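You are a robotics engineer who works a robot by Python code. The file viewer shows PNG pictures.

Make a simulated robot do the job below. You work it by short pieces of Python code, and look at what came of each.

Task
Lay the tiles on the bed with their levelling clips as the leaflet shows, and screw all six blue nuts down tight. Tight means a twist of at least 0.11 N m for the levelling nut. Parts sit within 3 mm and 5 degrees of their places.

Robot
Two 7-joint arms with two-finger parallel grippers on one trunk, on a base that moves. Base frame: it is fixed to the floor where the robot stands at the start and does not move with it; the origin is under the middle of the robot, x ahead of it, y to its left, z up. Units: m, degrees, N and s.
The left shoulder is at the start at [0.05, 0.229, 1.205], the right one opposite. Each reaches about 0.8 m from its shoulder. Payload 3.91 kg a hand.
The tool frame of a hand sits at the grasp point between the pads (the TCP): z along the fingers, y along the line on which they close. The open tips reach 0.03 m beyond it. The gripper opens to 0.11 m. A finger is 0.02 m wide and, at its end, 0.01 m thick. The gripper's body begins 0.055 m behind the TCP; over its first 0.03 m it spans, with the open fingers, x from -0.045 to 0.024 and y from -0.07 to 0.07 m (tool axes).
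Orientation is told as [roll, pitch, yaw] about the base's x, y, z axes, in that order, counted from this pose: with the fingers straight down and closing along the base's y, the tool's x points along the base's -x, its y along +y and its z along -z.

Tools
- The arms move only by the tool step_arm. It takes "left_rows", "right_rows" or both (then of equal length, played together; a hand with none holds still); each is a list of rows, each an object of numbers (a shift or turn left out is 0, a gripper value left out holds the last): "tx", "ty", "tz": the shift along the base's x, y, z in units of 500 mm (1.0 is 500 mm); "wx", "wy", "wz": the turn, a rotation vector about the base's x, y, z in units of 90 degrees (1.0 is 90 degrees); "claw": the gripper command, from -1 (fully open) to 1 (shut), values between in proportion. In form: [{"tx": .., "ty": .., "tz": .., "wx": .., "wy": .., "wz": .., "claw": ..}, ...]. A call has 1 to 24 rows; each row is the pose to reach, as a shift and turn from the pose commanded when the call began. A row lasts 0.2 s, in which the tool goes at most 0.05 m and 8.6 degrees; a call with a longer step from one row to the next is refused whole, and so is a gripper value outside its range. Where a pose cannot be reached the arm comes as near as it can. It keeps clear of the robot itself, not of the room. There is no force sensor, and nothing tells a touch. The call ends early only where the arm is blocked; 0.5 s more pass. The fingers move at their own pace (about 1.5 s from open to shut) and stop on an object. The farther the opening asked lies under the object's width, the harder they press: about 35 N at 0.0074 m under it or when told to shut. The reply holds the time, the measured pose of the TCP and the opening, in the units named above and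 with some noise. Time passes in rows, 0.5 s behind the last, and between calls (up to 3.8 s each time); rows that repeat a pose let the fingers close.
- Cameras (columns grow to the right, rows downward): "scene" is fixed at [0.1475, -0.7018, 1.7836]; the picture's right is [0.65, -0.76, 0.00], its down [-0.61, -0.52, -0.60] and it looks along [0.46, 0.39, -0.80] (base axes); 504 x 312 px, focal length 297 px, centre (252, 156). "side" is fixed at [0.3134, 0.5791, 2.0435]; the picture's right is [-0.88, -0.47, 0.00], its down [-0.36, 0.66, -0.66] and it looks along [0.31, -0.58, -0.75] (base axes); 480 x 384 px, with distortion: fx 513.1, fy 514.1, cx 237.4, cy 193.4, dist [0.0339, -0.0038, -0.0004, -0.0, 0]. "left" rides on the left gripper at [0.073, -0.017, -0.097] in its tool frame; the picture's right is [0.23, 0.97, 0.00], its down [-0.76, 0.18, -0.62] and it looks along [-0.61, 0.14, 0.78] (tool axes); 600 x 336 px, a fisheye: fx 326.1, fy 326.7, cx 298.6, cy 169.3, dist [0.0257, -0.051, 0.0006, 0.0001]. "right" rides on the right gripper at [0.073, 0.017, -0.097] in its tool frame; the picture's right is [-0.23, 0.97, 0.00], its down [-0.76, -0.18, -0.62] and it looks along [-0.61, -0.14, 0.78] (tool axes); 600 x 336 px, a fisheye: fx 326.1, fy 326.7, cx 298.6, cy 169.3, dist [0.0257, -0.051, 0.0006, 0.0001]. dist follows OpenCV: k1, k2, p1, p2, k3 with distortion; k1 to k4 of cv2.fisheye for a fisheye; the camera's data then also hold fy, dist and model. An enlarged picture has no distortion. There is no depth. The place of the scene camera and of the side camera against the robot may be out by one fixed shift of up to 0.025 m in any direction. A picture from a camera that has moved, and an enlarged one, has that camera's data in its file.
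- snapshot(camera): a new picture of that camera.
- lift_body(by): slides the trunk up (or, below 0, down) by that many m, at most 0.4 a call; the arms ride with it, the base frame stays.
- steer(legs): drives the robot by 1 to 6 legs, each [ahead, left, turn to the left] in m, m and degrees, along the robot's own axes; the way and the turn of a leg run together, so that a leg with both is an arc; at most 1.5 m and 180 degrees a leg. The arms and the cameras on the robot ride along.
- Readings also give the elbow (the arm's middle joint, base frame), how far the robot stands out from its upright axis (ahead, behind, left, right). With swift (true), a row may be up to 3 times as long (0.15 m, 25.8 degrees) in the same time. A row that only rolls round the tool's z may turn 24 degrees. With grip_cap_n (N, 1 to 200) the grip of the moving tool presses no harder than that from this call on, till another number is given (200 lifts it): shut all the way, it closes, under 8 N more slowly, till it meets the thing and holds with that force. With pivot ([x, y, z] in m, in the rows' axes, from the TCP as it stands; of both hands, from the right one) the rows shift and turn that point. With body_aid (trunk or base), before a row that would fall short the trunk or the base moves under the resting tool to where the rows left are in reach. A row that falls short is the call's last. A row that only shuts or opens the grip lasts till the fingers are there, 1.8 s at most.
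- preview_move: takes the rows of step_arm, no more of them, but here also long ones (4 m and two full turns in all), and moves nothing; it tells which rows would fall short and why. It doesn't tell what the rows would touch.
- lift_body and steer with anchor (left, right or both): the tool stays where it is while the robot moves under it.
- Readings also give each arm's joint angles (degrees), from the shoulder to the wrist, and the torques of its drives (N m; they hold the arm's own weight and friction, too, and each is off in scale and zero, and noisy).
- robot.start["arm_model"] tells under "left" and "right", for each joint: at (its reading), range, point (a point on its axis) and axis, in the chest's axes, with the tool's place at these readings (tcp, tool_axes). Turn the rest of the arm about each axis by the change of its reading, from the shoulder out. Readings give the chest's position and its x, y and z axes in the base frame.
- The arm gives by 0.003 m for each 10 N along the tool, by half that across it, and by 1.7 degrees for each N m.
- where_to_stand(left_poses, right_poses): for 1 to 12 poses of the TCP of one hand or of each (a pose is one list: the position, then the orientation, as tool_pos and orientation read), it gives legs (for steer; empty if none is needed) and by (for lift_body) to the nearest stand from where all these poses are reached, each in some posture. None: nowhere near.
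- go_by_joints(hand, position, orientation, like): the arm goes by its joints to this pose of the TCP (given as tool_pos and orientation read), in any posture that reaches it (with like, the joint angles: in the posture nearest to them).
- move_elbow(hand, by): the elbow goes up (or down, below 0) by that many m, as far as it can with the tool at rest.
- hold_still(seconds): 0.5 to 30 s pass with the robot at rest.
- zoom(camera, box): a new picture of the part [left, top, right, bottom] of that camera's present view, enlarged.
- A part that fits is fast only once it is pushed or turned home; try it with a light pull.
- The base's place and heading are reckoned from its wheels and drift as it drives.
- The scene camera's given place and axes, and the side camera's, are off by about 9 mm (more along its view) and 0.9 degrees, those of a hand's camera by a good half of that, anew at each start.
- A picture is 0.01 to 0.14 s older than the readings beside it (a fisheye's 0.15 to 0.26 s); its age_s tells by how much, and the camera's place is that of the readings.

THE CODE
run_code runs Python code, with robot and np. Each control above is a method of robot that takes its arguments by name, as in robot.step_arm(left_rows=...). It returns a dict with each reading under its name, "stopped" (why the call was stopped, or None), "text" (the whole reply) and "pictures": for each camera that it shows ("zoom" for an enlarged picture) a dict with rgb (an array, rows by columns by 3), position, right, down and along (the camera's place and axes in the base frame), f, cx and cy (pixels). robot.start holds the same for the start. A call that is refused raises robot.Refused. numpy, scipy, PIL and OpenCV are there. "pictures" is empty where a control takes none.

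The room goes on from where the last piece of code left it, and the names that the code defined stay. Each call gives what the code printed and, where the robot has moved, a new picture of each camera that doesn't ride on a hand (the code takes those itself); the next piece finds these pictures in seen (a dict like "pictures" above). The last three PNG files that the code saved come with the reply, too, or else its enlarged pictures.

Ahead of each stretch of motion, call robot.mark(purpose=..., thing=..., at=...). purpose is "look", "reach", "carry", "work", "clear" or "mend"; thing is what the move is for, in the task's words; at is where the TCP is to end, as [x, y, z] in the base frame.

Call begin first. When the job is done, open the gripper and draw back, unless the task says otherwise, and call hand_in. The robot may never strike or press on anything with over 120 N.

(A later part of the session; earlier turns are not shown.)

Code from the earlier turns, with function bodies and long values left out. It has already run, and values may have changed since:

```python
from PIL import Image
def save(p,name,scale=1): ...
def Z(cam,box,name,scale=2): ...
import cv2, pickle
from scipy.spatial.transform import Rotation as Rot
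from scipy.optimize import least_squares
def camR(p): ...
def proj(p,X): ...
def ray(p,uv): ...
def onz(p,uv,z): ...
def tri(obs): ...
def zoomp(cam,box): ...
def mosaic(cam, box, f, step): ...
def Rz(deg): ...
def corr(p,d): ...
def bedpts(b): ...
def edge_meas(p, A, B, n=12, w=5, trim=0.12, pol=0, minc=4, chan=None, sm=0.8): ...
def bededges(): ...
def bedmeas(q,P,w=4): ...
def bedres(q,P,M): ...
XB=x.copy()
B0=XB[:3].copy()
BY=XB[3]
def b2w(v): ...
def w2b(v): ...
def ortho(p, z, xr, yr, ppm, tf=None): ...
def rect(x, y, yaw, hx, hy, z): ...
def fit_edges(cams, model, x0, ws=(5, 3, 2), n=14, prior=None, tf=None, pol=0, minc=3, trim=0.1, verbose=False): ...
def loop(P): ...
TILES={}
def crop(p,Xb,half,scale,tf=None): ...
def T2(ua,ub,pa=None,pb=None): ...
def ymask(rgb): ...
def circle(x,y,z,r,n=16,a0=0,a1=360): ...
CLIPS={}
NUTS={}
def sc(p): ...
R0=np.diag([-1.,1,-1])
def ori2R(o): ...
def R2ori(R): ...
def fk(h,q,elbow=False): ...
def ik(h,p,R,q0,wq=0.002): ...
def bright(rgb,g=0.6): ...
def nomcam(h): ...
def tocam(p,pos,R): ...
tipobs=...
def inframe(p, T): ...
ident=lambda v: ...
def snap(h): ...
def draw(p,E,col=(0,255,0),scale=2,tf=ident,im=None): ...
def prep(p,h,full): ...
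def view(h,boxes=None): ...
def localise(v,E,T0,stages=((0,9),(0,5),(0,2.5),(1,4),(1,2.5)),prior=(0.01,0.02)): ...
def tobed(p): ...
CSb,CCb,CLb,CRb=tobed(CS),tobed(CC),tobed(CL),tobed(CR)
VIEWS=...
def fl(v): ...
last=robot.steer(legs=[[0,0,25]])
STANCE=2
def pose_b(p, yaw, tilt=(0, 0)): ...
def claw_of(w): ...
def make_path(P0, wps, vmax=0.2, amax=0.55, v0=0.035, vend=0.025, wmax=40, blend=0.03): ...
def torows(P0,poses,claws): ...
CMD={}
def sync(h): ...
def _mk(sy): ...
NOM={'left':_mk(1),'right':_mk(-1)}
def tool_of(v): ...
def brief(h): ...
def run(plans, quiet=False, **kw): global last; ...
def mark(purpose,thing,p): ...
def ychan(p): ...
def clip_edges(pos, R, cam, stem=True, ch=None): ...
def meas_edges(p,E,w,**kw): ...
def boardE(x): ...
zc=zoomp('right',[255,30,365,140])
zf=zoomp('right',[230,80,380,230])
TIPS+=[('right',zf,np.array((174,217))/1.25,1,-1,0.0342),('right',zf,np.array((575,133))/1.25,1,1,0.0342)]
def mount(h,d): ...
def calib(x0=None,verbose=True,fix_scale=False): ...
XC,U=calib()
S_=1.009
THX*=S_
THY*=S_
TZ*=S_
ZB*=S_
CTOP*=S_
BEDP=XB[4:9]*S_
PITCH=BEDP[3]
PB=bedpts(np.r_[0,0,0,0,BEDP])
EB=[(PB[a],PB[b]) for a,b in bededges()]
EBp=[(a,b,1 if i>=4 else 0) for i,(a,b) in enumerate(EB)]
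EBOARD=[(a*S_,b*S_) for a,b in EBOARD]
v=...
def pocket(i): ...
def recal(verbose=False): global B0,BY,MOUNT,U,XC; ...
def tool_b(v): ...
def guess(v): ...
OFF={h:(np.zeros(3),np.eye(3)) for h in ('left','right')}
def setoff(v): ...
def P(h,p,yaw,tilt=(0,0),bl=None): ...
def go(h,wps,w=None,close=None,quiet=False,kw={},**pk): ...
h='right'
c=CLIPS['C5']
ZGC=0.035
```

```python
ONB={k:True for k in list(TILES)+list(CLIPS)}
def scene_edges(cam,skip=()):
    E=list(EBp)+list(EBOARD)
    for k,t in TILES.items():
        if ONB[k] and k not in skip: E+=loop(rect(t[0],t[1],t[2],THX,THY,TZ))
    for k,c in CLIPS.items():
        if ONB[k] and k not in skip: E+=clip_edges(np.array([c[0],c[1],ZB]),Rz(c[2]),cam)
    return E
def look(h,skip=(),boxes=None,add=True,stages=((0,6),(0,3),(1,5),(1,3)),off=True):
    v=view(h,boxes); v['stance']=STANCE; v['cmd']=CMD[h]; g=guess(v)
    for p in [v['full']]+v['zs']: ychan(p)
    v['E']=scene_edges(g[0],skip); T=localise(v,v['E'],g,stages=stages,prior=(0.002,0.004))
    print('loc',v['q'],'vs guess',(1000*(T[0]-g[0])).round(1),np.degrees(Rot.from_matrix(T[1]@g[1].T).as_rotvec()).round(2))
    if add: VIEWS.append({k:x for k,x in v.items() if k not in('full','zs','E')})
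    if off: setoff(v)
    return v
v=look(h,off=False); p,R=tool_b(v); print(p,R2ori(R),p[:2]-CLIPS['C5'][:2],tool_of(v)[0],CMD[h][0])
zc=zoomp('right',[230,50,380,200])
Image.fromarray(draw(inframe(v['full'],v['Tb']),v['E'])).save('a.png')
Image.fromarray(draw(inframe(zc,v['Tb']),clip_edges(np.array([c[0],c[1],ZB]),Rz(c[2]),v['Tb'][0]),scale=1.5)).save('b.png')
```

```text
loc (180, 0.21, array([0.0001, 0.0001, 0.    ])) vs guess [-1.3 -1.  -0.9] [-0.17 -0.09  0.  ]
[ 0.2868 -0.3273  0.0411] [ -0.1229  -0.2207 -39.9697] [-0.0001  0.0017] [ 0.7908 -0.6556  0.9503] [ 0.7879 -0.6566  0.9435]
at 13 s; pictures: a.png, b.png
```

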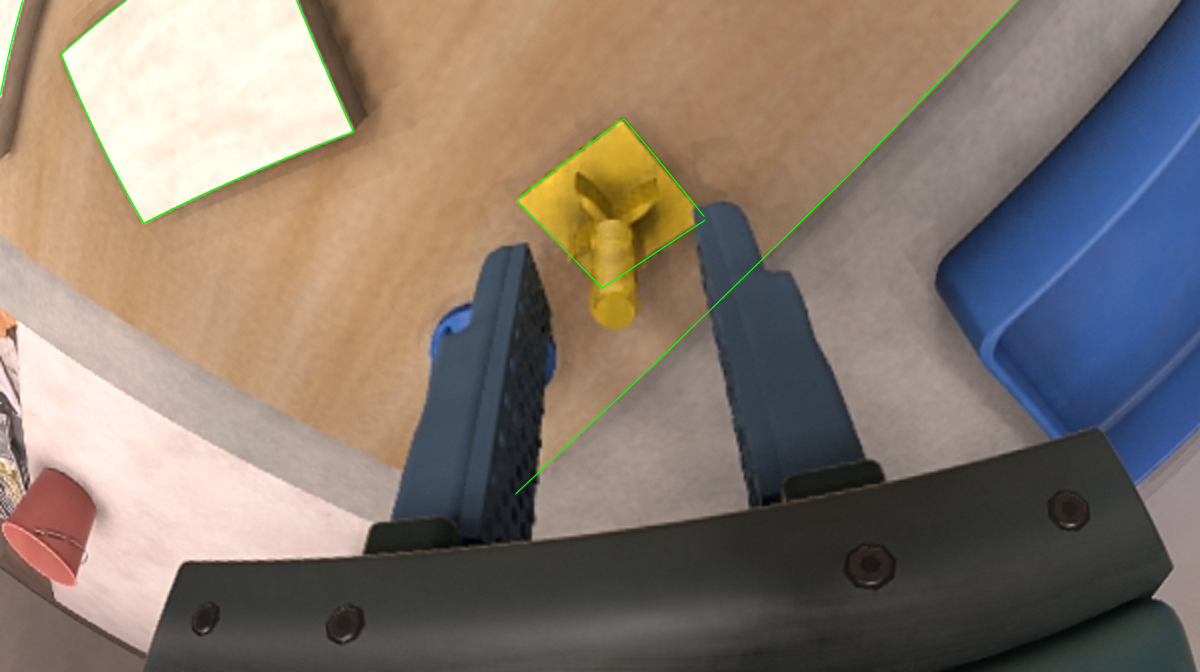

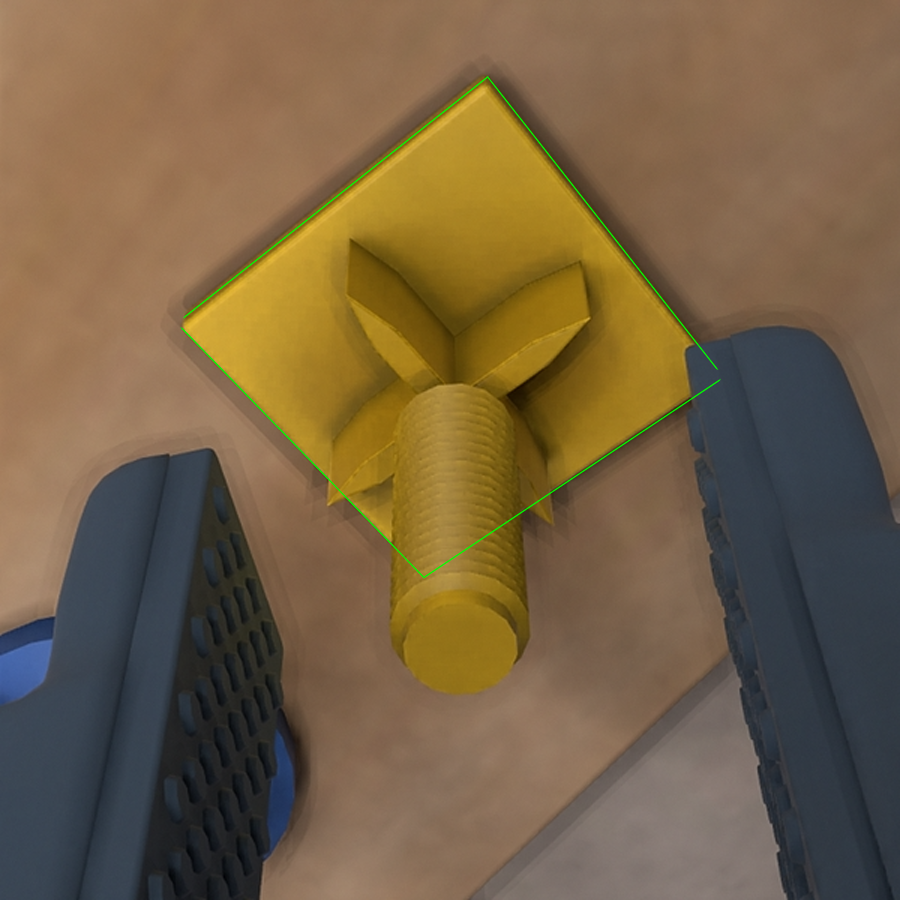

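```python
print(robot.preview_move(right_rows=[dict(tz=0)])['text'])
print(robot.preview_move(right_rows=[dict(tz=-0.004)])['text'])
print(robot.preview_move(right_rows=[dict(tz=0.004)])['text'])
def chest():
    return np.array(last['chest position']),np.array(last['chest axes']).T
def ikb(h,p,yaw,q0,wq=0.002,tilt=(0,0)):
    a,R=pose_b(p,yaw,tilt); c,Rc=chest(); return ik(h,Rc.T@(a-c),Rc.T@R,np.array(q0,float),wq)
def fkb(h,q):
    p,R,e=fk(h,q,True); c,Rc=chest(); return w2b(c+Rc@p),Rz(BY).T@Rc@R,w2b(c+Rc@e)
qa,_,_=ikb('right',[0.26,-0.32,0.12],-40,last['right_joint angles']); print(qa.round(0))
for seed in ([60,80,-60,120,-70,90,-100],[90,80,-90,120,-80,90,-100],[120,70,-100,120,-60,100,-100],[40,85,-60,120,-100,70,-100]):
    qb,e,eo=ikb('right',[0.0,-0.195,0.12],-25.7,seed); print(qb.round(0),round(e,1),fkb('right',qb)[2])
    for t in np.linspace(0,1,7)[1:-1]:
        p,R,el=fkb('right',qa+(qb-qa)*t); print('    ',p.round(3),R2ori(R).round(0))
```

```text
every row is in reach
every row is in reach
every row is in reach
[ -45.  132.  -12.   60.  -25.   63. -145.]
[ 61. 104. -62. 136. -85.  85. -93.] 0.0 [-0.1594 -0.4487  0.3341]
     [ 0.197 -0.347  0.133] [ -3.   4. -45.]
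     [ 0.135 -0.348  0.128] [ -6.   9. -48.]
     [ 0.084 -0.327  0.116] [ -8.  12. -47.]
     [ 0.045 -0.289  0.107] [ -7.  12. -42.]
     [ 0.018 -0.243  0.108] [ -4.   9. -34.]
[ 91. 102. -88. 136. -88.  92. -92.] 0.0 [-0.1578 -0.4504  0.2971]
     [ 0.189 -0.368  0.147] [ -3.   4. -48.]
     [ 0.117 -0.379  0.139] [ -6.   9. -52.]
     [ 0.061 -0.354  0.117] [ -7.  14. -51.]
     [ 0.026 -0.305  0.1  ] [ -7.  16. -45.]
     [ 0.008 -0.248  0.1  ] [ -4.  11. -35.]
[ 111.  103. -106.  136.  -90.   97.  -92.] 0.0 [-0.1565 -0.449   0.2738]
     [ 0.183 -0.381  0.157] [ -3.   3. -49.]
     [ 0.103 -0.399  0.146] [ -6.   9. -55.]
     [ 0.045 -0.371  0.115] [ -7.  16. -54.]
     [ 0.013 -0.313  0.093] [ -7.  18. -47.]
     [ 0.001 -0.249  0.095] [ -4.  13. -36.]
[ 49. 106. -52. 136. -84.  81. -93.] 0.0 [-0.1599 -0.4456  0.3539]
     [ 0.2   -0.338  0.128] [ -3.   4. -45.]
     [ 0.143 -0.336  0.124] [ -6.   8. -46.]
     [ 0.093 -0.315  0.115] [ -8.  11. -45.]
     [ 0.053 -0.281  0.109] [ -7.  11. -40.]
     [ 0.023 -0.239  0.11 ] [ -4.   7. -33.]
at 13 s; pictures: scene, side
```

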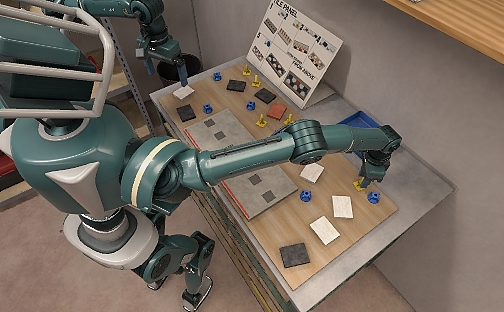

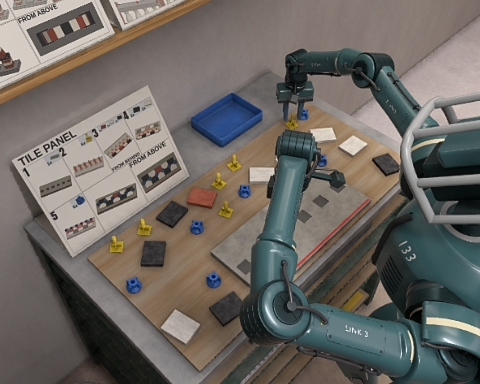

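```python
CMD[h]=tool_of(v); setoff(v)
def check(plans):
    N=max(len(p[0]) for p in plans.values()); 
    idx=sorted(set(np.linspace(0,N-1,min(N,24)).round().astype(int)))
    args={h+'_rows':torows(CMD[h],[p[min(i,len(p)-1)] for i in idx],[None]*len(idx)) for h,(p,w) in plans.items()}
    t=robot.preview_move(**args)['text']
    if not t.startswith('every row is in reach'): raise RuntimeError('preview: '+t)
def plan(h,wps,w=None,close=None,start=None,**pk):
    poses,pr_=make_path(start or CMD[h],wps,**pk); ws=[w(x) if callable(w) else w for x in pr_]
    if close is not None: poses.append(poses[-1]); ws.append(close)
    return poses,ws
def cat(*pl): return [p for a in pl for p in a[0]],[w for a in pl for w in a[1]]
def do(plans,**kw): check(plans); run(plans,**kw)
def go(h,wps,w=None,close=None,kw={},**pk): do({h:plan(h,wps,w,close,**pk)},**kw)
c=CLIPS['C5']
mark('reach','levelling clip',b2w([c[0],c[1],0.04]))
go(h,[P(h,[c[0],c[1],0.040],-40)],close=0.0)
mark('carry','levelling clip',b2w(pocket(5)+[0,0,0.055]))
go(h,[P(h,[c[0],c[1],0.06],-40),P(h,[c[0]-0.025,c[1]+0.005,0.125],-40)],vend=0.08)
ONB['C5']=False
v=look(h)
zc=zoomp('right',[230,50,380,200])
Image.fromarray(draw(inframe(v['full'],v['Tb']),v['E'])).save('a.png'); save(zc,'b.png',1.5)
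```

```text
right tool in bed [ 0.2868 -0.3273  0.0411] [ -0.12  -0.22 -39.97] off [1.5 0.9 0.6] [ 0.19  0.04 -0.  ]
t=13.4 right err=[-2.8 -1.3 -0.4] w=0.0082 q=[-66.9, 129.0, 1.0, 44.9, -20.9, 61.7, -149.4] t7=-0.02 chest=1.2057
t=14.6 right err=[-0.6  0.2 -0.1] w=0.0082 q=[-43.5, 131.0, -11.4, 59.0, -25.9, 64.5, -144.9] t7=-0.01 chest=1.2052
loc (132, 0.1, array([0.0001, 0.0001, 0.0001])) vs guess [ 2.6 -1.9 -5. ] [ 0.05 -0.03 -0.24]
right tool in bed [ 0.2637 -0.3259  0.1225] [  0.5    0.02 -40.09] off [0.2 3.1 3.1] [-0.11  0.44  0.09]
at 15 s; pictures: scene, side, a.png, b.png
```

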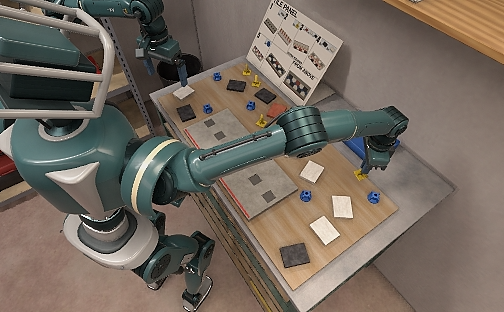

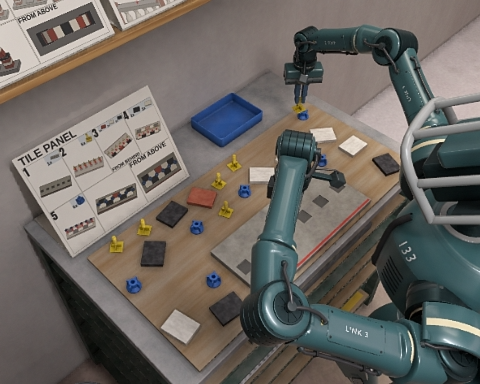

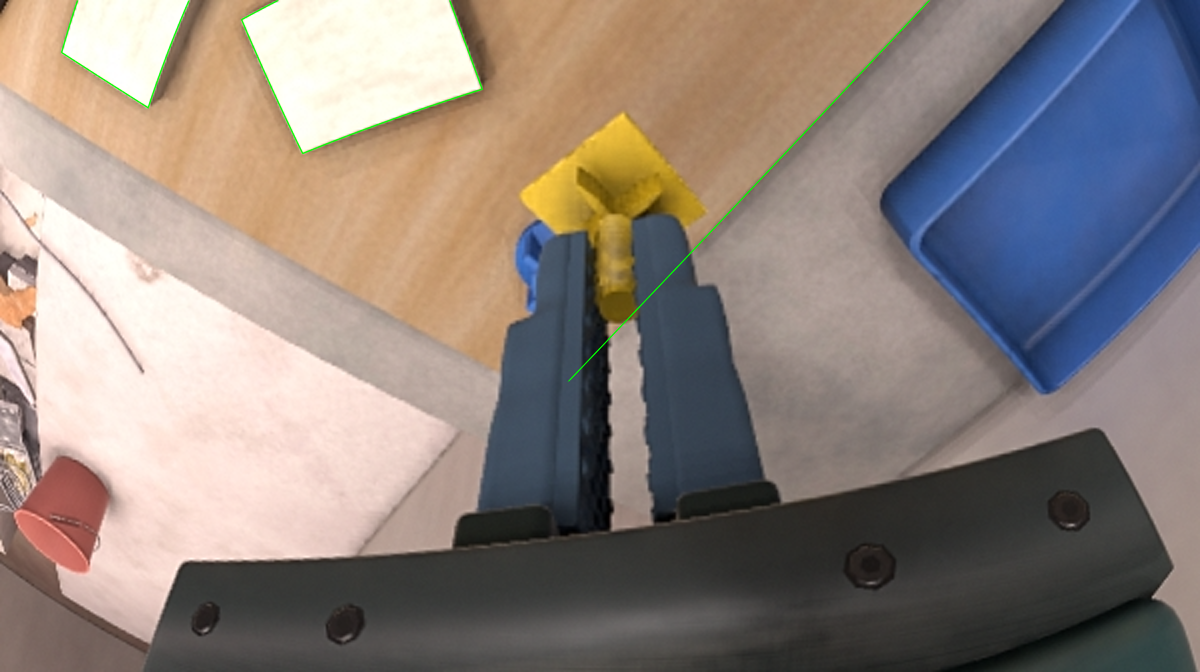

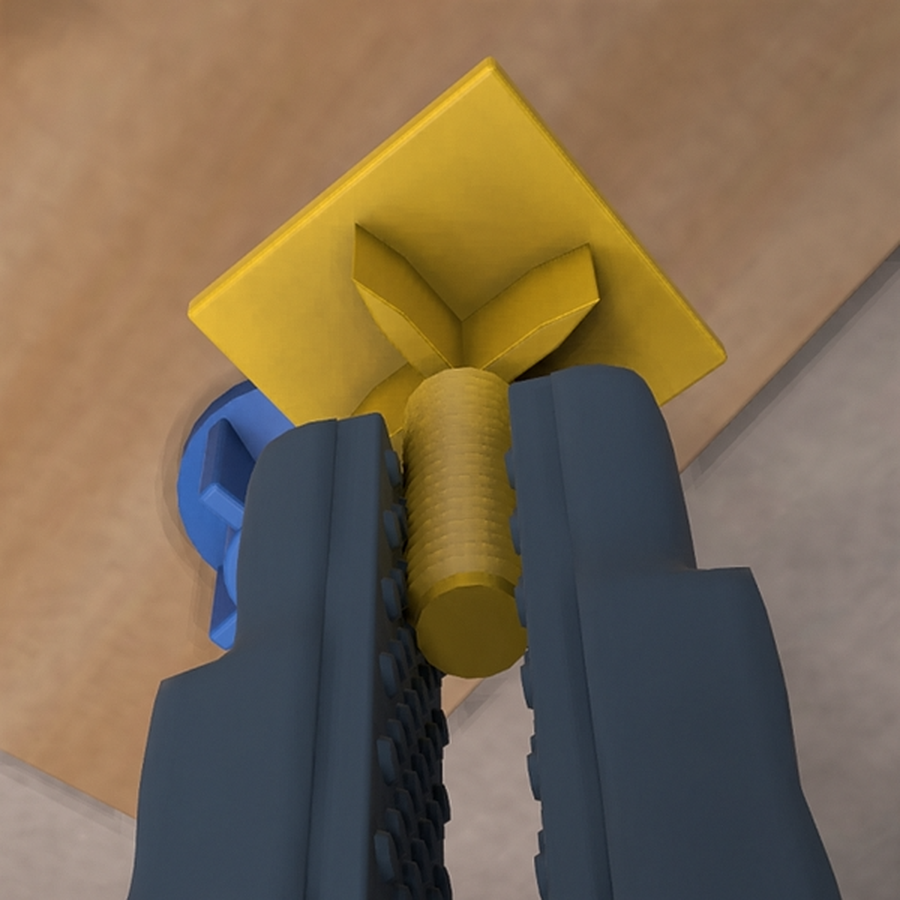

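```python
VIEWS.pop()
v=look(h); print(v['full']['age_s'],v['pos'])
s1=robot.snapshot(camera='right'); print(s1['text'],s1['taken'])
```

```text
loc (132, 0.1, array([0.0001, 0.0001, 0.0001])) vs guess [ 2.6 -1.9 -5. ] [ 0.05 -0.03 -0.24]
right tool in bed [ 0.2637 -0.3259  0.1225] [  0.5    0.02 -40.09] off [0.2 3.1 3.1] [-0.11  0.44  0.09]
0.194 [ 0.7383 -0.5766  1.1332]
taken
at 15 s; pictures: 208_zoom.png, 209_zoom.png, 210_zoom.png
```

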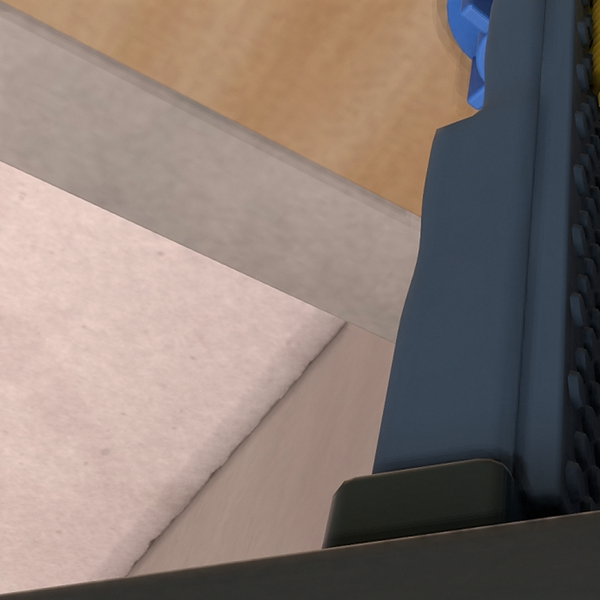

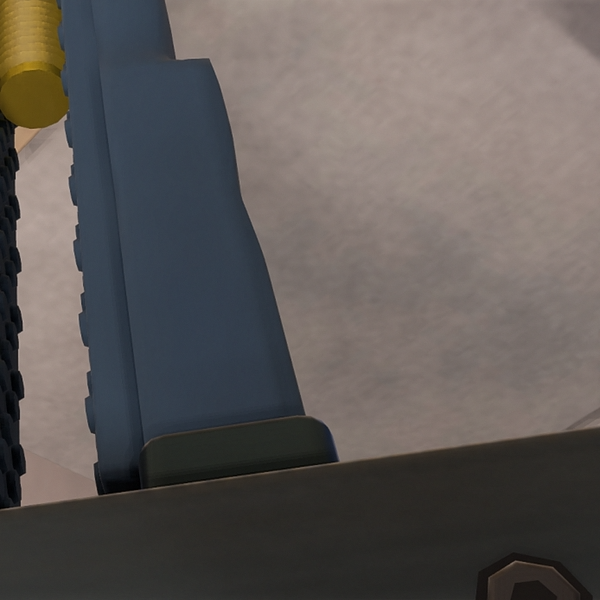

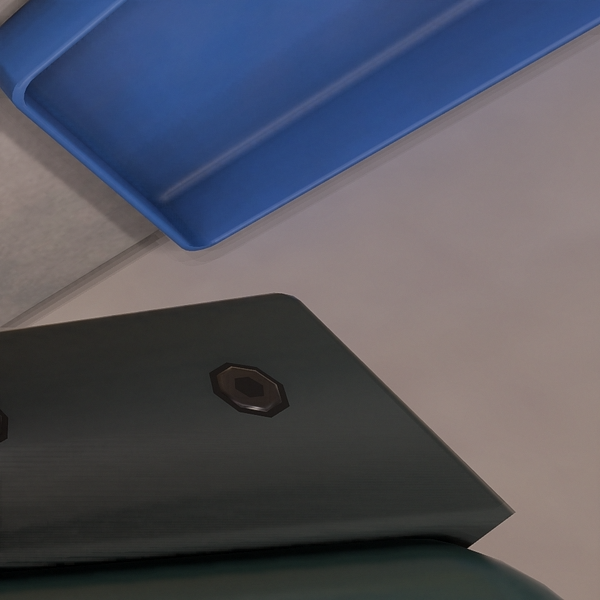

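```python
VIEWS.pop(); VIEWS[6]['cov']=VIEWS[6]['cov']+np.diag([0.0005**2]*3+[0.001**2]*3)
TIPS+=[('right',zc,np.array((382,412))/1.5,1,-1,0.0082),('right',zc,np.array((508,381))/1.5,1,1,0.0082)]
recal(True)
def fitobj(ims,model,x0,sig,ws=(8,4,2.5),step=0.002,maskkey='mask2',minc=3):
    # ims: pictures with poses in some frame; model(x)->edges in that frame
    x=np.array(x0,float); x0=x.copy(); sig=np.array(sig,float)
    for w in ws:
        E=model(x); Ms=[]
        for p in ims:
            M=meas_edges(p,E,w,step=step,maskkey=maskkey,minc=minc,trim=0.001)
            if M: Ms.append((p,np.array([m[0] for m in M]),np.array([m[1] for m in M]),np.array([m[2] for m in M]),np.array([m[3] for m in M])))
        def raw(x):
            E=model(x); A=np.array([e[0] for e in E]); B=np.array([e[1] for e in E])
            return np.concatenate([((proj(p,A[ei]+(B[ei]-A[ei])*t[:,None])-u)*n).sum(1) for p,ei,t,u,n in Ms])
        s=least_squares(lambda x:np.r_[raw(x),(x-x0)/sig*0.5],x,loss='cauchy',f_scale=0.25*w,x_scale=sig); x=s.x; r=raw(x)
    return x,(len(r),round(float(np.median(np.abs(r))),2))
def RV(d): return Rot.from_rotvec(np.radians(d)).as_matrix()
def handframe(h):
    # camera pose in the upright hand frame H (origin TCP, z up, = bed axes when yaw is 0)
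    pm,Rm=MOUNT[h]; return R0@pm,R0@Rm
RTOP=0.0039
def clip_model(x,cam,ch=None):
    pos=x[:3]; R=RV([x[4],x[5],0])@Rz(x[3]); E=clip_edges(pos,R,cam,ch=ch)
    # far half of the stem's top face is a silhouette or a crease
    for a,b in circle(0,0,CTOP,RTOP,n=12): E.append((pos+R@a,pos+R@b,0))
    return E
def clip_in_hand(h,yaw0,z0,show=True):
    full=robot.snapshot(camera=h)['pictures'][h]; prep(full,h,full)
    z=ychan(prep(zoomp(h,[235,35,375,175] if h=='right' else [225,35,365,175]),h,full)); q=inframe(z,handframe(h))
    q['mask2']=cv2.dilate((z['blue']).astype(np.uint8),np.ones((9,9),np.uint8))>0
    x,n=fitobj([q],lambda x:clip_model(x,q['position'])[:4],[0,0,z0,yaw0,0,0],[0.003,0.002,0.001,4,0.01,0.01],ws=(25,12,6))
    x,n=fitobj([q],lambda x:clip_model(x,q['position']),x,[0.003,0.002,0.001,4,1,1],ws=(8,4,2.5))
    print('clip in hand',x.round(4),n)
    return x,draw(q,clip_model(x,q['position']),scale=1.25)
x,im=clip_in_hand(h,-14.3+40,ZB-0.040); Image.fromarray(im).save('a.png')
```

```text
left [0.0035, 0.0034, 0.0033, 0.0015, -0.0019, -0.0077] +- [0.0007, 0.0002, 0.0004, 0.0007, 0.0008, 0.0011]
right [0.0003, -0.0037, 0.0055, 0.0034, 0.0026, 0.0037] +- [0.0006, 0.0001, 0.0004, 0.0006, 0.0007, 0.001]
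s 0.9992 +- 0.001
z 0.909 +- 0.0006
delta 0.0007 +- 0.0001
hw 0.0097 +- 0.0001
xc -0.0013 +- 0.0007
st [[0.6054, -0.2609, -15.8651], [0.6057, -0.2645, -16.2045], [0.6049, -0.2625, -16.0094]] +- [[0.0012, 0.0009, 0.0766], [0.0008, 0.0004, 0.0623], [0.0007, 0.0003, 0.0581]]
[[-0.77 -0.17  0.04 -0.03 -0.08  0.  ]
 [ 0.77  0.17 -0.26  0.05 -0.04 -0.02]
 [-0.25 -0.27  0.13  0.01 -0.04 -0.01]
 [ 0.24  0.25 -0.21  0.02  0.02  0.  ]
 [ 0.06 -0.03 -0.18 -0.02  0.14 -0.04]
 [-0.76  0.26  0.15  0.   -0.04 -0.01]
 [-0.54 -0.39 -2.37 -0.3  -0.    0.15]
 [ 0.93 -0.42  0.38  0.16  0.04  0.02]]
[[-0.5, -1.4], [0.5, -1.1], [0.6, -0.1], [-1.3, 1.8], [-0.6, -0.7], [1.0, -0.9], [1.3, 1.3], [0.0, -0.8], [1.0, -0.5], [-0.3, -0.2], [-0.4, -0.2], [0.4, 2.8]]
clip in hand [-0.0001 -0.0003 -0.058  26.4296 -0.271  -0.1875] (57, 0.13)
at 15 s; pictures: a.png
```

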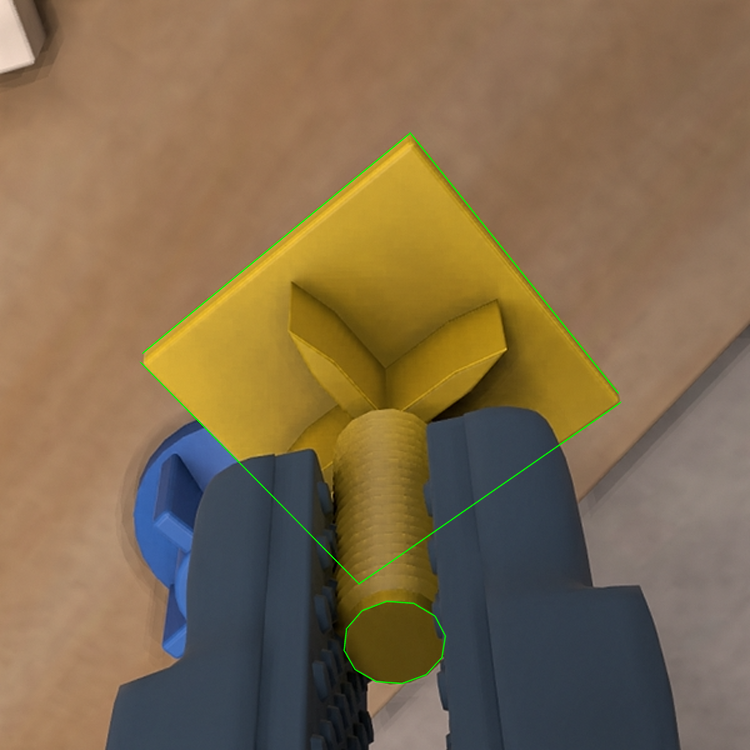

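```python
INH=x.copy()
OFF['right']=(np.zeros(3),np.eye(3))
def hold(pl,n=2): return pl[0]+[pl[0][-1]]*n, pl[1]+[pl[1][-1]]*n
def toolfor(h,inh_pos,inh_R,pos,R,bl=None):
    # tool target so that the held thing (pose in frame H) comes to pos,R in bed axes
    RH=R@inh_R.T; p=np.asarray(pos,float)-RH@inh_pos
    o=(b2w(p)+OFF[h][0],OFF[h][1]@Rz(BY)@RH@R0); return o if bl is None else o+(bl,)
def clipR(x): return RV([x[4],x[5],0])@Rz(x[3])
tg=toolfor(h,INH[:3],clipR(INH),pocket(5)+[0.01,0,0.068],np.eye(3))
mark('carry','levelling clip',b2w(pocket(5)+[0,0,0.056]))
last=robot.go_by_joints(hand='right',position=fl(tg[0]),orientation=fl(R2ori(tg[1])),like=[100,102,-96,136,-89,94,-92]); CMD[h]=tg; print(last['text'])
```

```text
time_s: 19.8
left_tool_pos: [0.5508, -0.0497, 1.2079]
left_orientation: [-0.1, -0.1, 12.9]
left_width: 0.11
left_joint angles: [115.4, 16.1, -81.7, 99.5, -63.0, 100.1, -92.3]
left_joint torques: [10.88, 1.99, 5.79, -2.41, 0.01, -0.02, -0.15]
left_elbow: [0.4551, 0.2313, 1.3379]
right_tool_pos: [0.5611, -0.4519, 1.0345]
right_orientation: [0.2, 0.2, -42.4]
right_width: 0.0082
right_joint angles: [94.5, 101.1, -89.2, 133.2, -86.9, 94.2, -92.5]
right_joint torques: [3.62, -1.05, 5.12, -0.45, 0.04, 0.06, 0.03]
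right_elbow: [0.337, -0.6486, 1.2007]
trunk travel left (down, up): [-0.425, 0.078]
robot x, y, heading: [0.2062, -0.1247, 12.9]
stands out: [0.401, 0.295, 0.35, 0.598]
chest position: [0.2069, -0.1294, 1.2044]
chest axes: [[0.975, 0.2221, 0.0], [-0.2221, 0.975, 0.0], [0.0, 0.0, 1.0]]
at 20 s; pictures: scene, side
```

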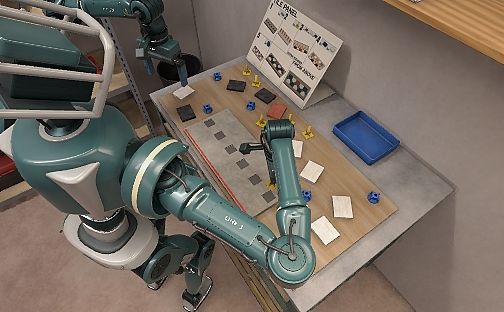

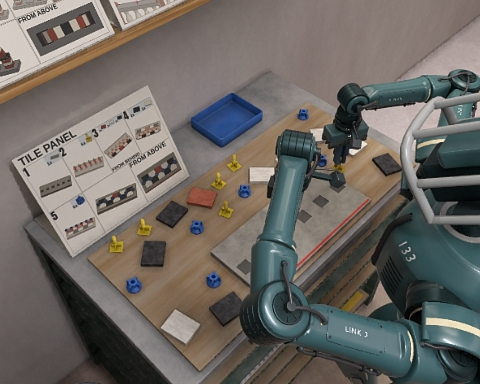

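```python
v=look(h)
INH,im=clip_in_hand(h,INH[3],INH[2])
do({h:hold(plan(h,[toolfor(h,INH[:3],clipR(INH),pocket(5)+[0,0,0.02],np.eye(3)),toolfor(h,INH[:3],clipR(INH),pocket(5)+[0,0,0.004],np.eye(3))]))})
v=look(h)
INH,im=clip_in_hand(h,INH[3],INH[2])
def held_b(v,inh_pos,inh_R):
    p,R=tool_b(v); RH=R@R0.T; return p+RH@inh_pos,RH@inh_R
p,R=held_b(v,INH[:3],clipR(INH)); print('clip vs pocket mm',(1000*(p-pocket(5))).round(2),np.degrees(Rot.from_matrix(R).as_rotvec()).round(2))
zc=zoomp('right',[235,35,375,175])
Image.fromarray(draw(inframe(v['full'],v['Tb']),v['E'])).save('a.png')
Image.fromarray(np.hstack([im,draw(inframe(zc,v['Tb']),EB,scale=1.25)])).save('b.png')
```

```text
loc (829, 0.27, array([0., 0., 0.])) vs guess [-0.9 -0.8 -1. ] [ 0.09 -0.12 -0.2 ]
right tool in bed [ 0.0102 -0.1958  0.1258] [  0.25   0.27 -26.48] off [0.2 0.2 0.3] [-0.04 -0.08  0.05]
clip in hand [-0.0001 -0.0003 -0.0583 26.3212 -0.168  -0.1482] (57, 0.2)
t=21.1 right err=[-0.8 -0.5  0.5] w=0.0082 q=[86.6, 101.9, -96.9, 134.9, -96.5, 82.1, -91.5] t7=-0.04 chest=1.2044
loc (412, 0.21, array([0., 0., 0.])) vs guess [-1.1  0.2 -0.9] [ 0.07  0.06 -0.1 ]
right tool in bed [-0.0009 -0.1952  0.0635] [  0.31   0.27 -26.49] off [ 1.2 -0.5 -1. ] [-0.23 -0.07  0.22]
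clip in hand [-0.0009 -0.     -0.0569 26.4281 -0.1245 -0.2837] (59, 0.1)
clip vs pocket mm [-1.79  1.12  6.64] [ 0.16 -0.09 -0.06]
at 21 s; pictures: scene, side, a.png, b.png
```

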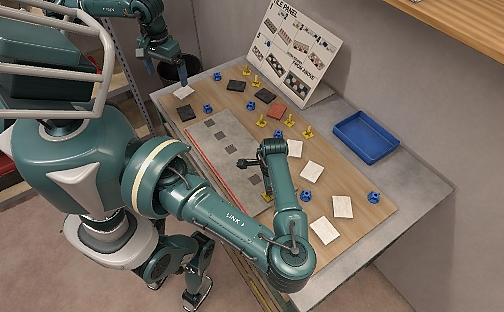

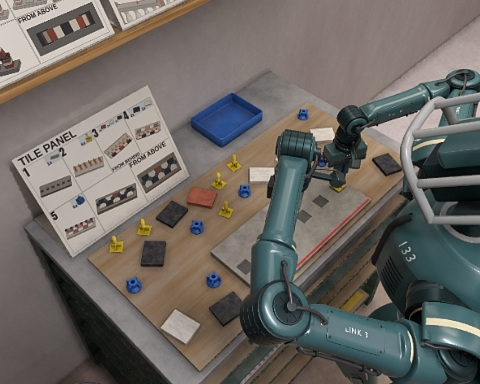

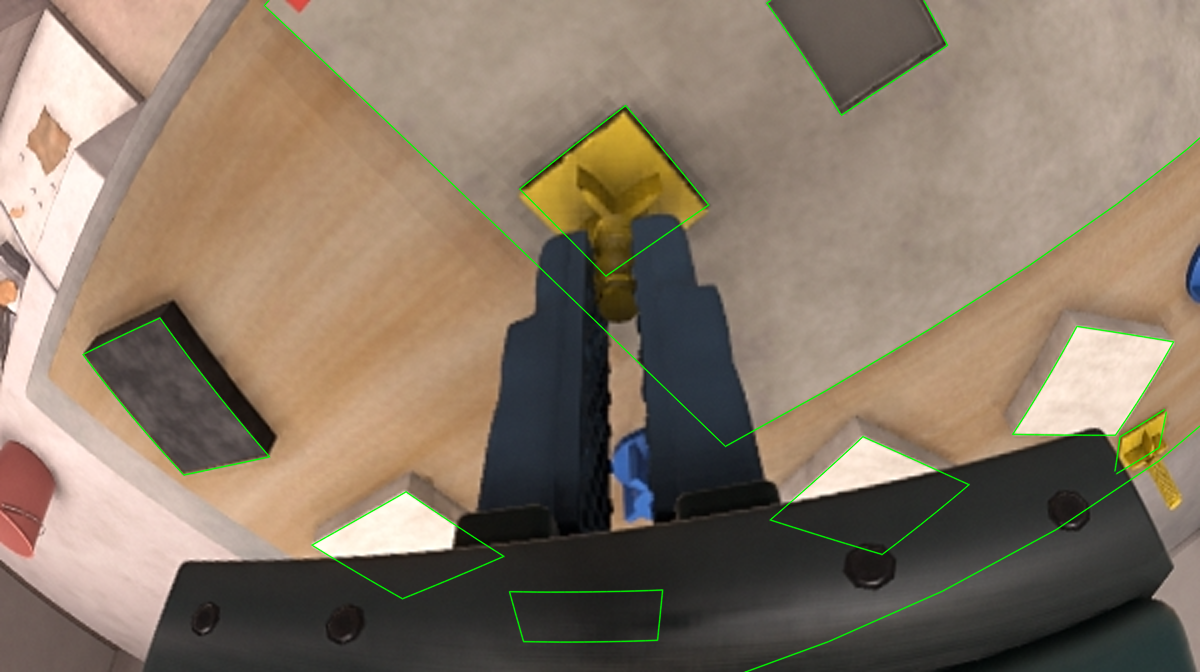

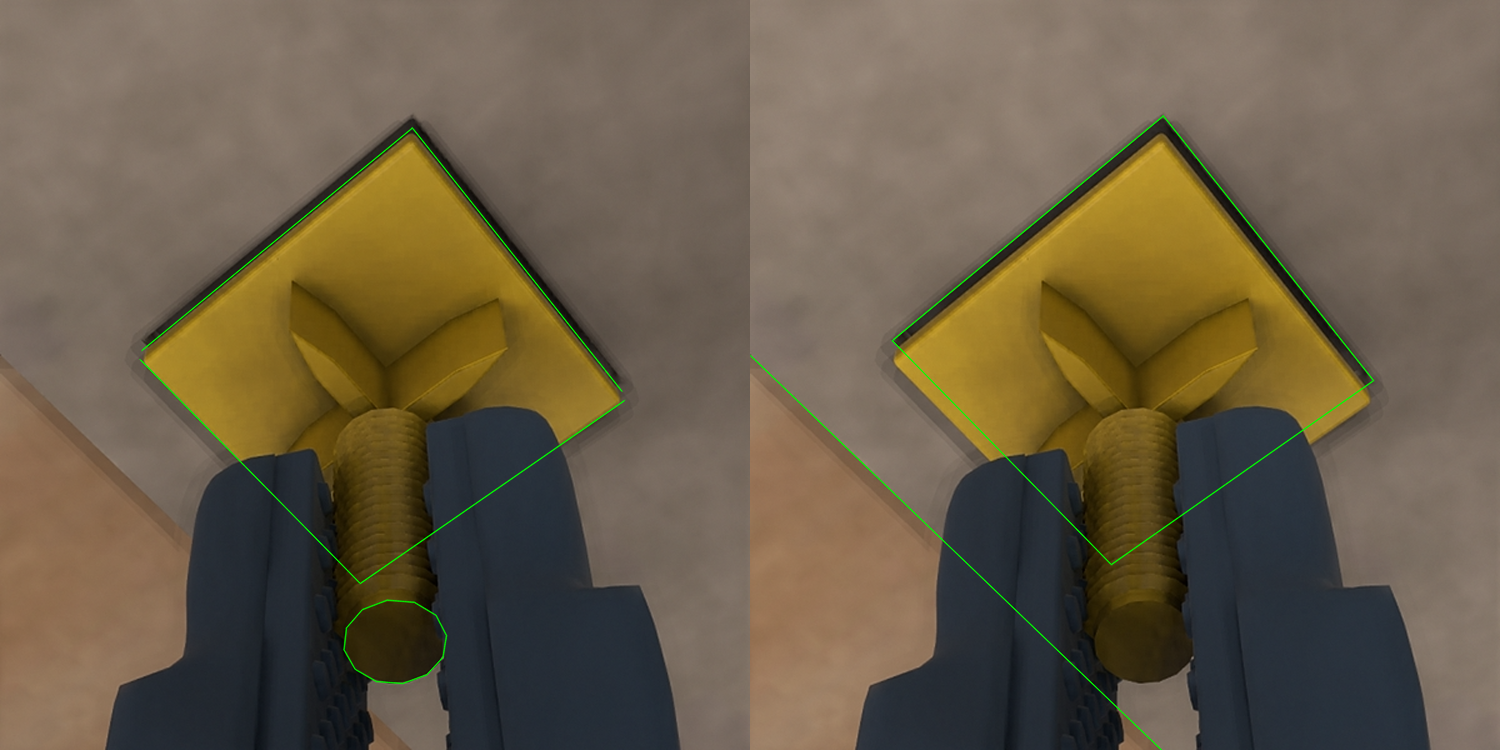

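```python
zp=zoomp('right',[400,0,480,70]); 
INH=np.array([-0.0002,-0.0002,-0.0578,26.4,-0.2,-0.2])
mark('carry','levelling clip',b2w(pocket(5)+[0,0,0.056]))
do({h:hold(plan(h,[toolfor(h,INH[:3],clipR(INH),pocket(5)+[0,0,0.003],np.eye(3),bl=0.001),toolfor(h,INH[:3],clipR(INH),pocket(5)+[0,0,-0.0024],np.eye(3))],vmax=0.014,v0=0.012,vend=0.01),1)})
v0=v; v=look(h,off=False)
p,R=held_b(v,INH[:3],clipR(INH)); print('clip vs pocket mm',(1000*(p-pocket(5))).round(2),np.degrees(Rot.from_matrix(R).as_rotvec()).round(2))
zc=zoomp('right',[250,35,365,150])
Image.fromarray(np.hstack([cv2.resize(zc['rgb'],None,fx=1.25,fy=1.25,interpolation=cv2.INTER_CUBIC),draw(inframe(zp,v0['Tb']),EB+[(a-[0,0,0.002],b-[0,0,0.002]) for a,b in EB],scale=1.25)])).save('b.png')
```

```text
t=22.1 right err=[0.7 0.3 1.8] w=0.0082 q=[85.7, 101.4, -97.8, 134.3, -97.6, 80.6, -91.3] t7=0.04 chest=1.2044
loc (365, 0.19, array([0., 0., 0.])) vs guess [-0.2 -0.1  0.8] [ 0.16  0.03 -0.14]
clip vs pocket mm [ 0.6   0.37 -1.57] [ 0.14  0.04 -0.07]
at 22 s; pictures: scene, side, b.png
```

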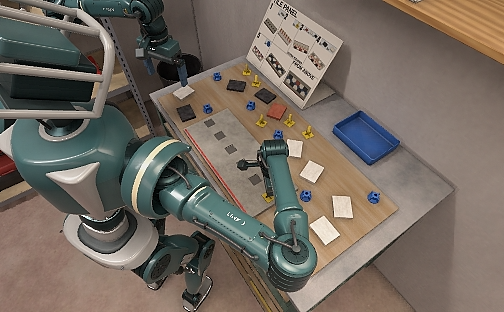

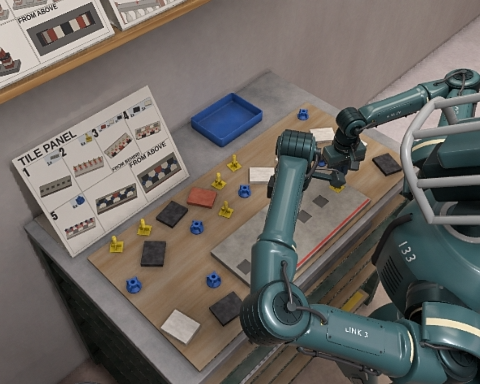

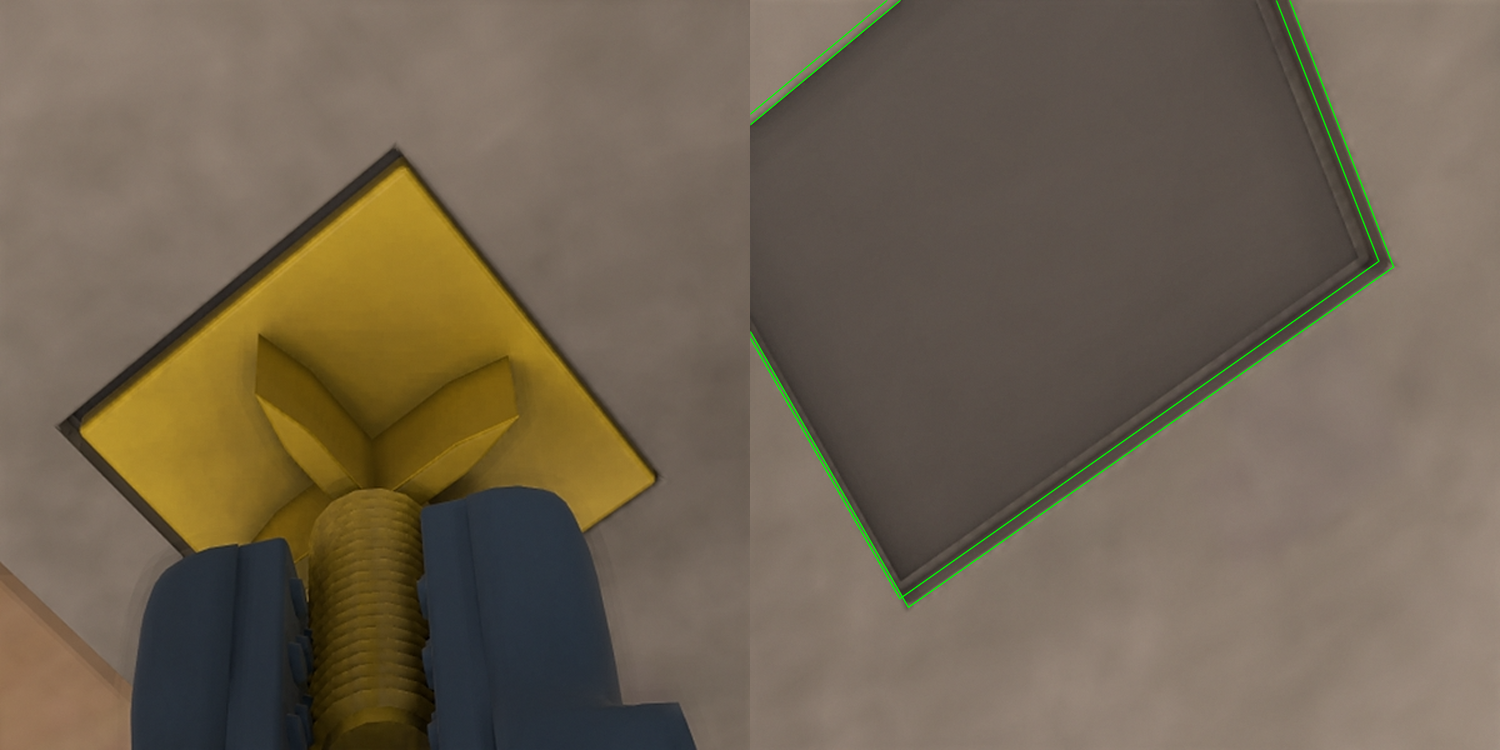

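```python
setoff(v)
a=plan(h,[toolfor(h,INH[:3],clipR(INH),pocket(5)+[0.0002,0.0001,-0.0029],np.eye(3))],close=0.03,vmax=0.014,v0=0.012,vend=0.01)
mark('carry','levelling clip',a[0][-1][0]); do({h:a})
def pick_clip(h,k,yaw,z_up=0.11):
    c=CLIPS[k]; p0=w2b(CMD[h][0]); up=(CMD[h][0]+[0,0,z_up-p0[2]],CMD[h][1],0.03)
    OFF[h]=(np.zeros(3),np.eye(3))
    a=plan(h,[up,P(h,[c[0],c[1],0.1],yaw,bl=0.035),P(h,[c[0],c[1],ZGC],yaw)],w=0.032,close=0.0,vend=0.015)
    mark('reach','levelling clip',b2w([c[0],c[1],ZGC])); do({h:a})
    v=look(h,skip=(k,)); p,R=tool_b(v)
    x,im=clip_in_hand(h,c[2]-R2ori(R)[2],ZB-p[2]); print('expected z',ZB-p[2],'tool-clip',(p[:2]-c[:2])*1000)
    return v,x,im,ZB-p[2]
v,INH,im,zexp=pick_clip(h,'C4',-28)
Image.fromarray(im).save('a.png')
pz=Z('side',[300,160,380,224],'b.png',2)
```

```text
right tool in bed [ 0.001  -0.1954  0.0562] [  0.31   0.3  -26.47] off [ 0.5 -0.5 -1.8] [-0.38 -0.07  0.29]
t=22.9 right err=[-0.2 -1.7 -0.4] w=0.0302 q=[85.3, 101.6, -98.0, 134.5, -98.4, 80.2, -91.5] t7=-0.02 chest=1.2044
t=26.6 right err=[1.8 0.6 0.8] w=0.008 q=[83.3, 42.9, -92.3, 50.5, -89.4, 81.4, -115.3] t7=0.0 chest=1.2081
loc (275, 0.19, array([0., 0., 0.])) vs guess [ 0.4 -0.1  1.1] [ 0.11  0.08 -0.21]
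right tool in bed [ 0.2908 -0.0549  0.0358] [  0.17   0.08 -28.35] off [-2.  -0.4 -0.8] [-0.18  0.06  0.35]
clip in hand [-0.0015 -0.0002 -0.0527 19.0294 -0.3134 -0.3507] (67, 0.19)
expected z -0.052942694467294896 tool-clip [1.7833 0.8882]
at 27 s; pictures: scene, side, a.png, b.png
```

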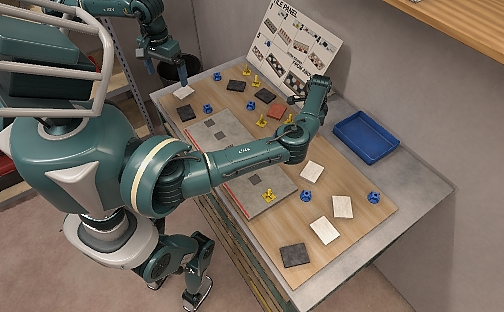

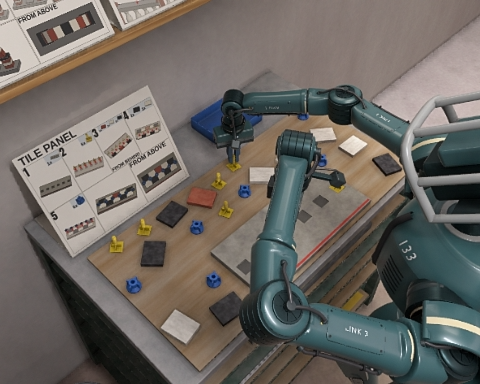

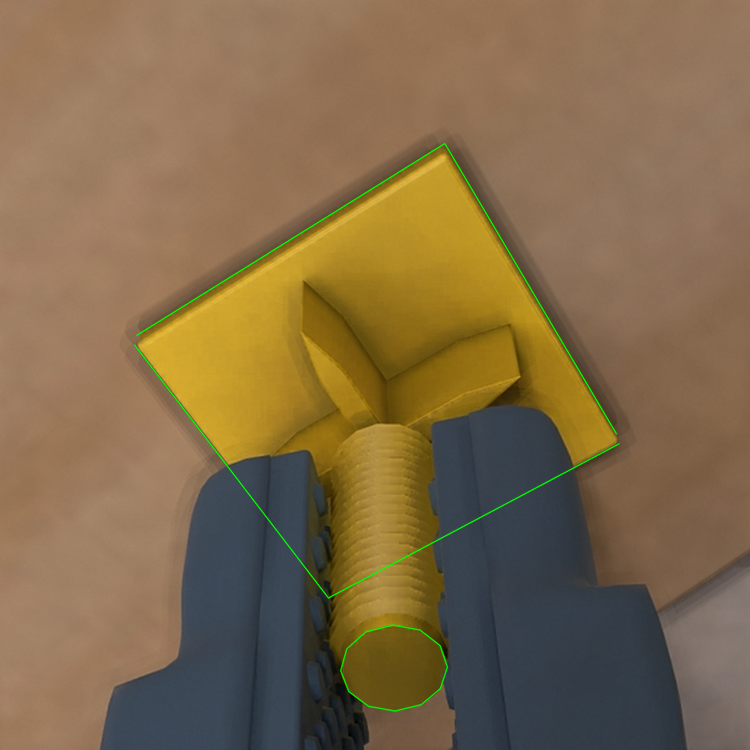

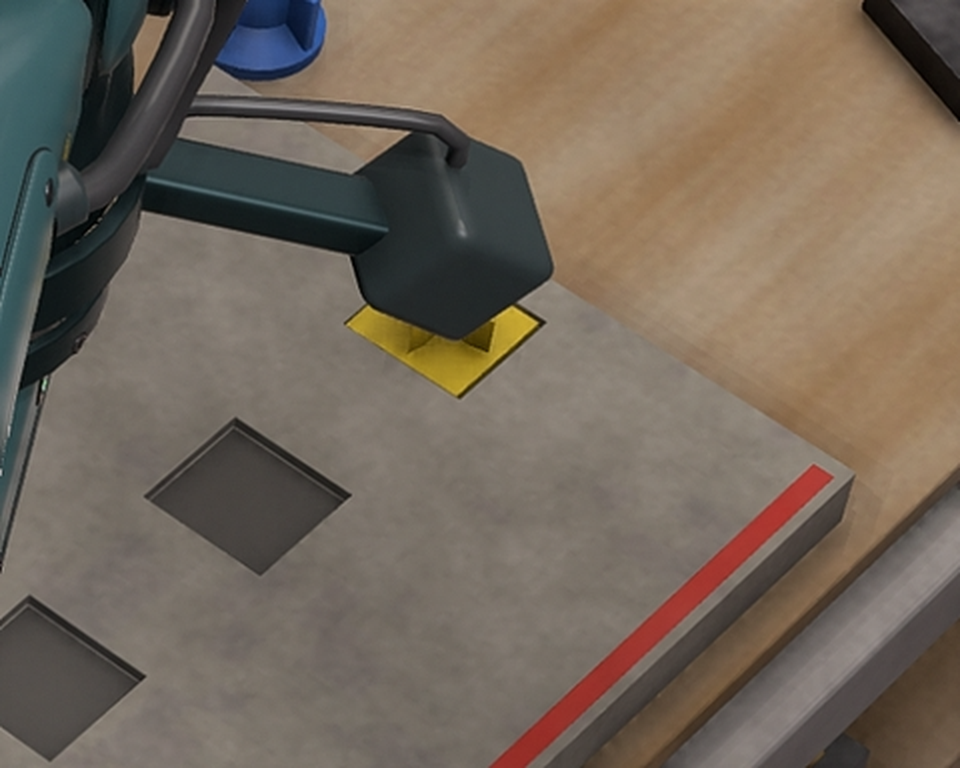

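```python
def carry_clip(h,k,i,INH,rot=0,off=None):
    ONB[k]=False; p0=w2b(CMD[h][0]); OFF[h]=off or (np.zeros(3),np.eye(3))
    up=(CMD[h][0]+[0,0,0.075],CMD[h][1],0.035); Rg=Rz(rot); ip,iR=INH[:3],clipR(INH)
    a=hold(plan(h,[up,toolfor(h,ip,iR,pocket(i)+[0,0,0.055],Rg,bl=0.028),toolfor(h,ip,iR,pocket(i)+[0,0,0.0035],Rg)],vend=0.012),2)
    mark('carry','levelling clip',b2w(pocket(i)+[0,0,0.05])); do({h:a})
    return hover_meas(h,i,INH,rot)
def hover_meas(h,i,INH,rot=0,off=True):
    v=look(h,off=off); p,R=held_b(v,INH[:3],clipR(INH)); print('clip vs pocket mm',(1000*(p-pocket(i))).round(2),np.degrees(Rot.from_matrix(R@Rz(-rot)).as_rotvec()).round(2))
    zc=zoomp(h,[250,35,365,150] if h=='right' else [235,35,350,150]); q=inframe(zc,handframe(h))
    return v,draw(q,clip_model(INH,q['position']),scale=1.25),p-pocket(i)
INH[2]=zexp; INH[0]+=0.0001
v,im,d=carry_clip(h,'C4',4,INH); Image.fromarray(im).save('a.png')
```

```text
t=29.5 right err=[-0.4 -0.4  0.2] w=0.008 q=[80.5, 85.3, -92.3, 134.3, -98.6, 81.7, -82.6] t7=-0.04 chest=1.2081
loc (408, 0.29, array([0., 0., 0.])) vs guess [-0.8  1.3  0.2] [ 0.14 -0.08 -0.22]
right tool in bed [ 0.     -0.118   0.0569] [  0.49   0.38 -19.08] off [ 1.5 -0.4 -0.5] [-0.16  0.07  0.05]
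clip vs pocket mm [-1.51  0.12  3.98] [ 0.17 -0.02 -0.05]
at 30 s; pictures: scene, side, a.png
```

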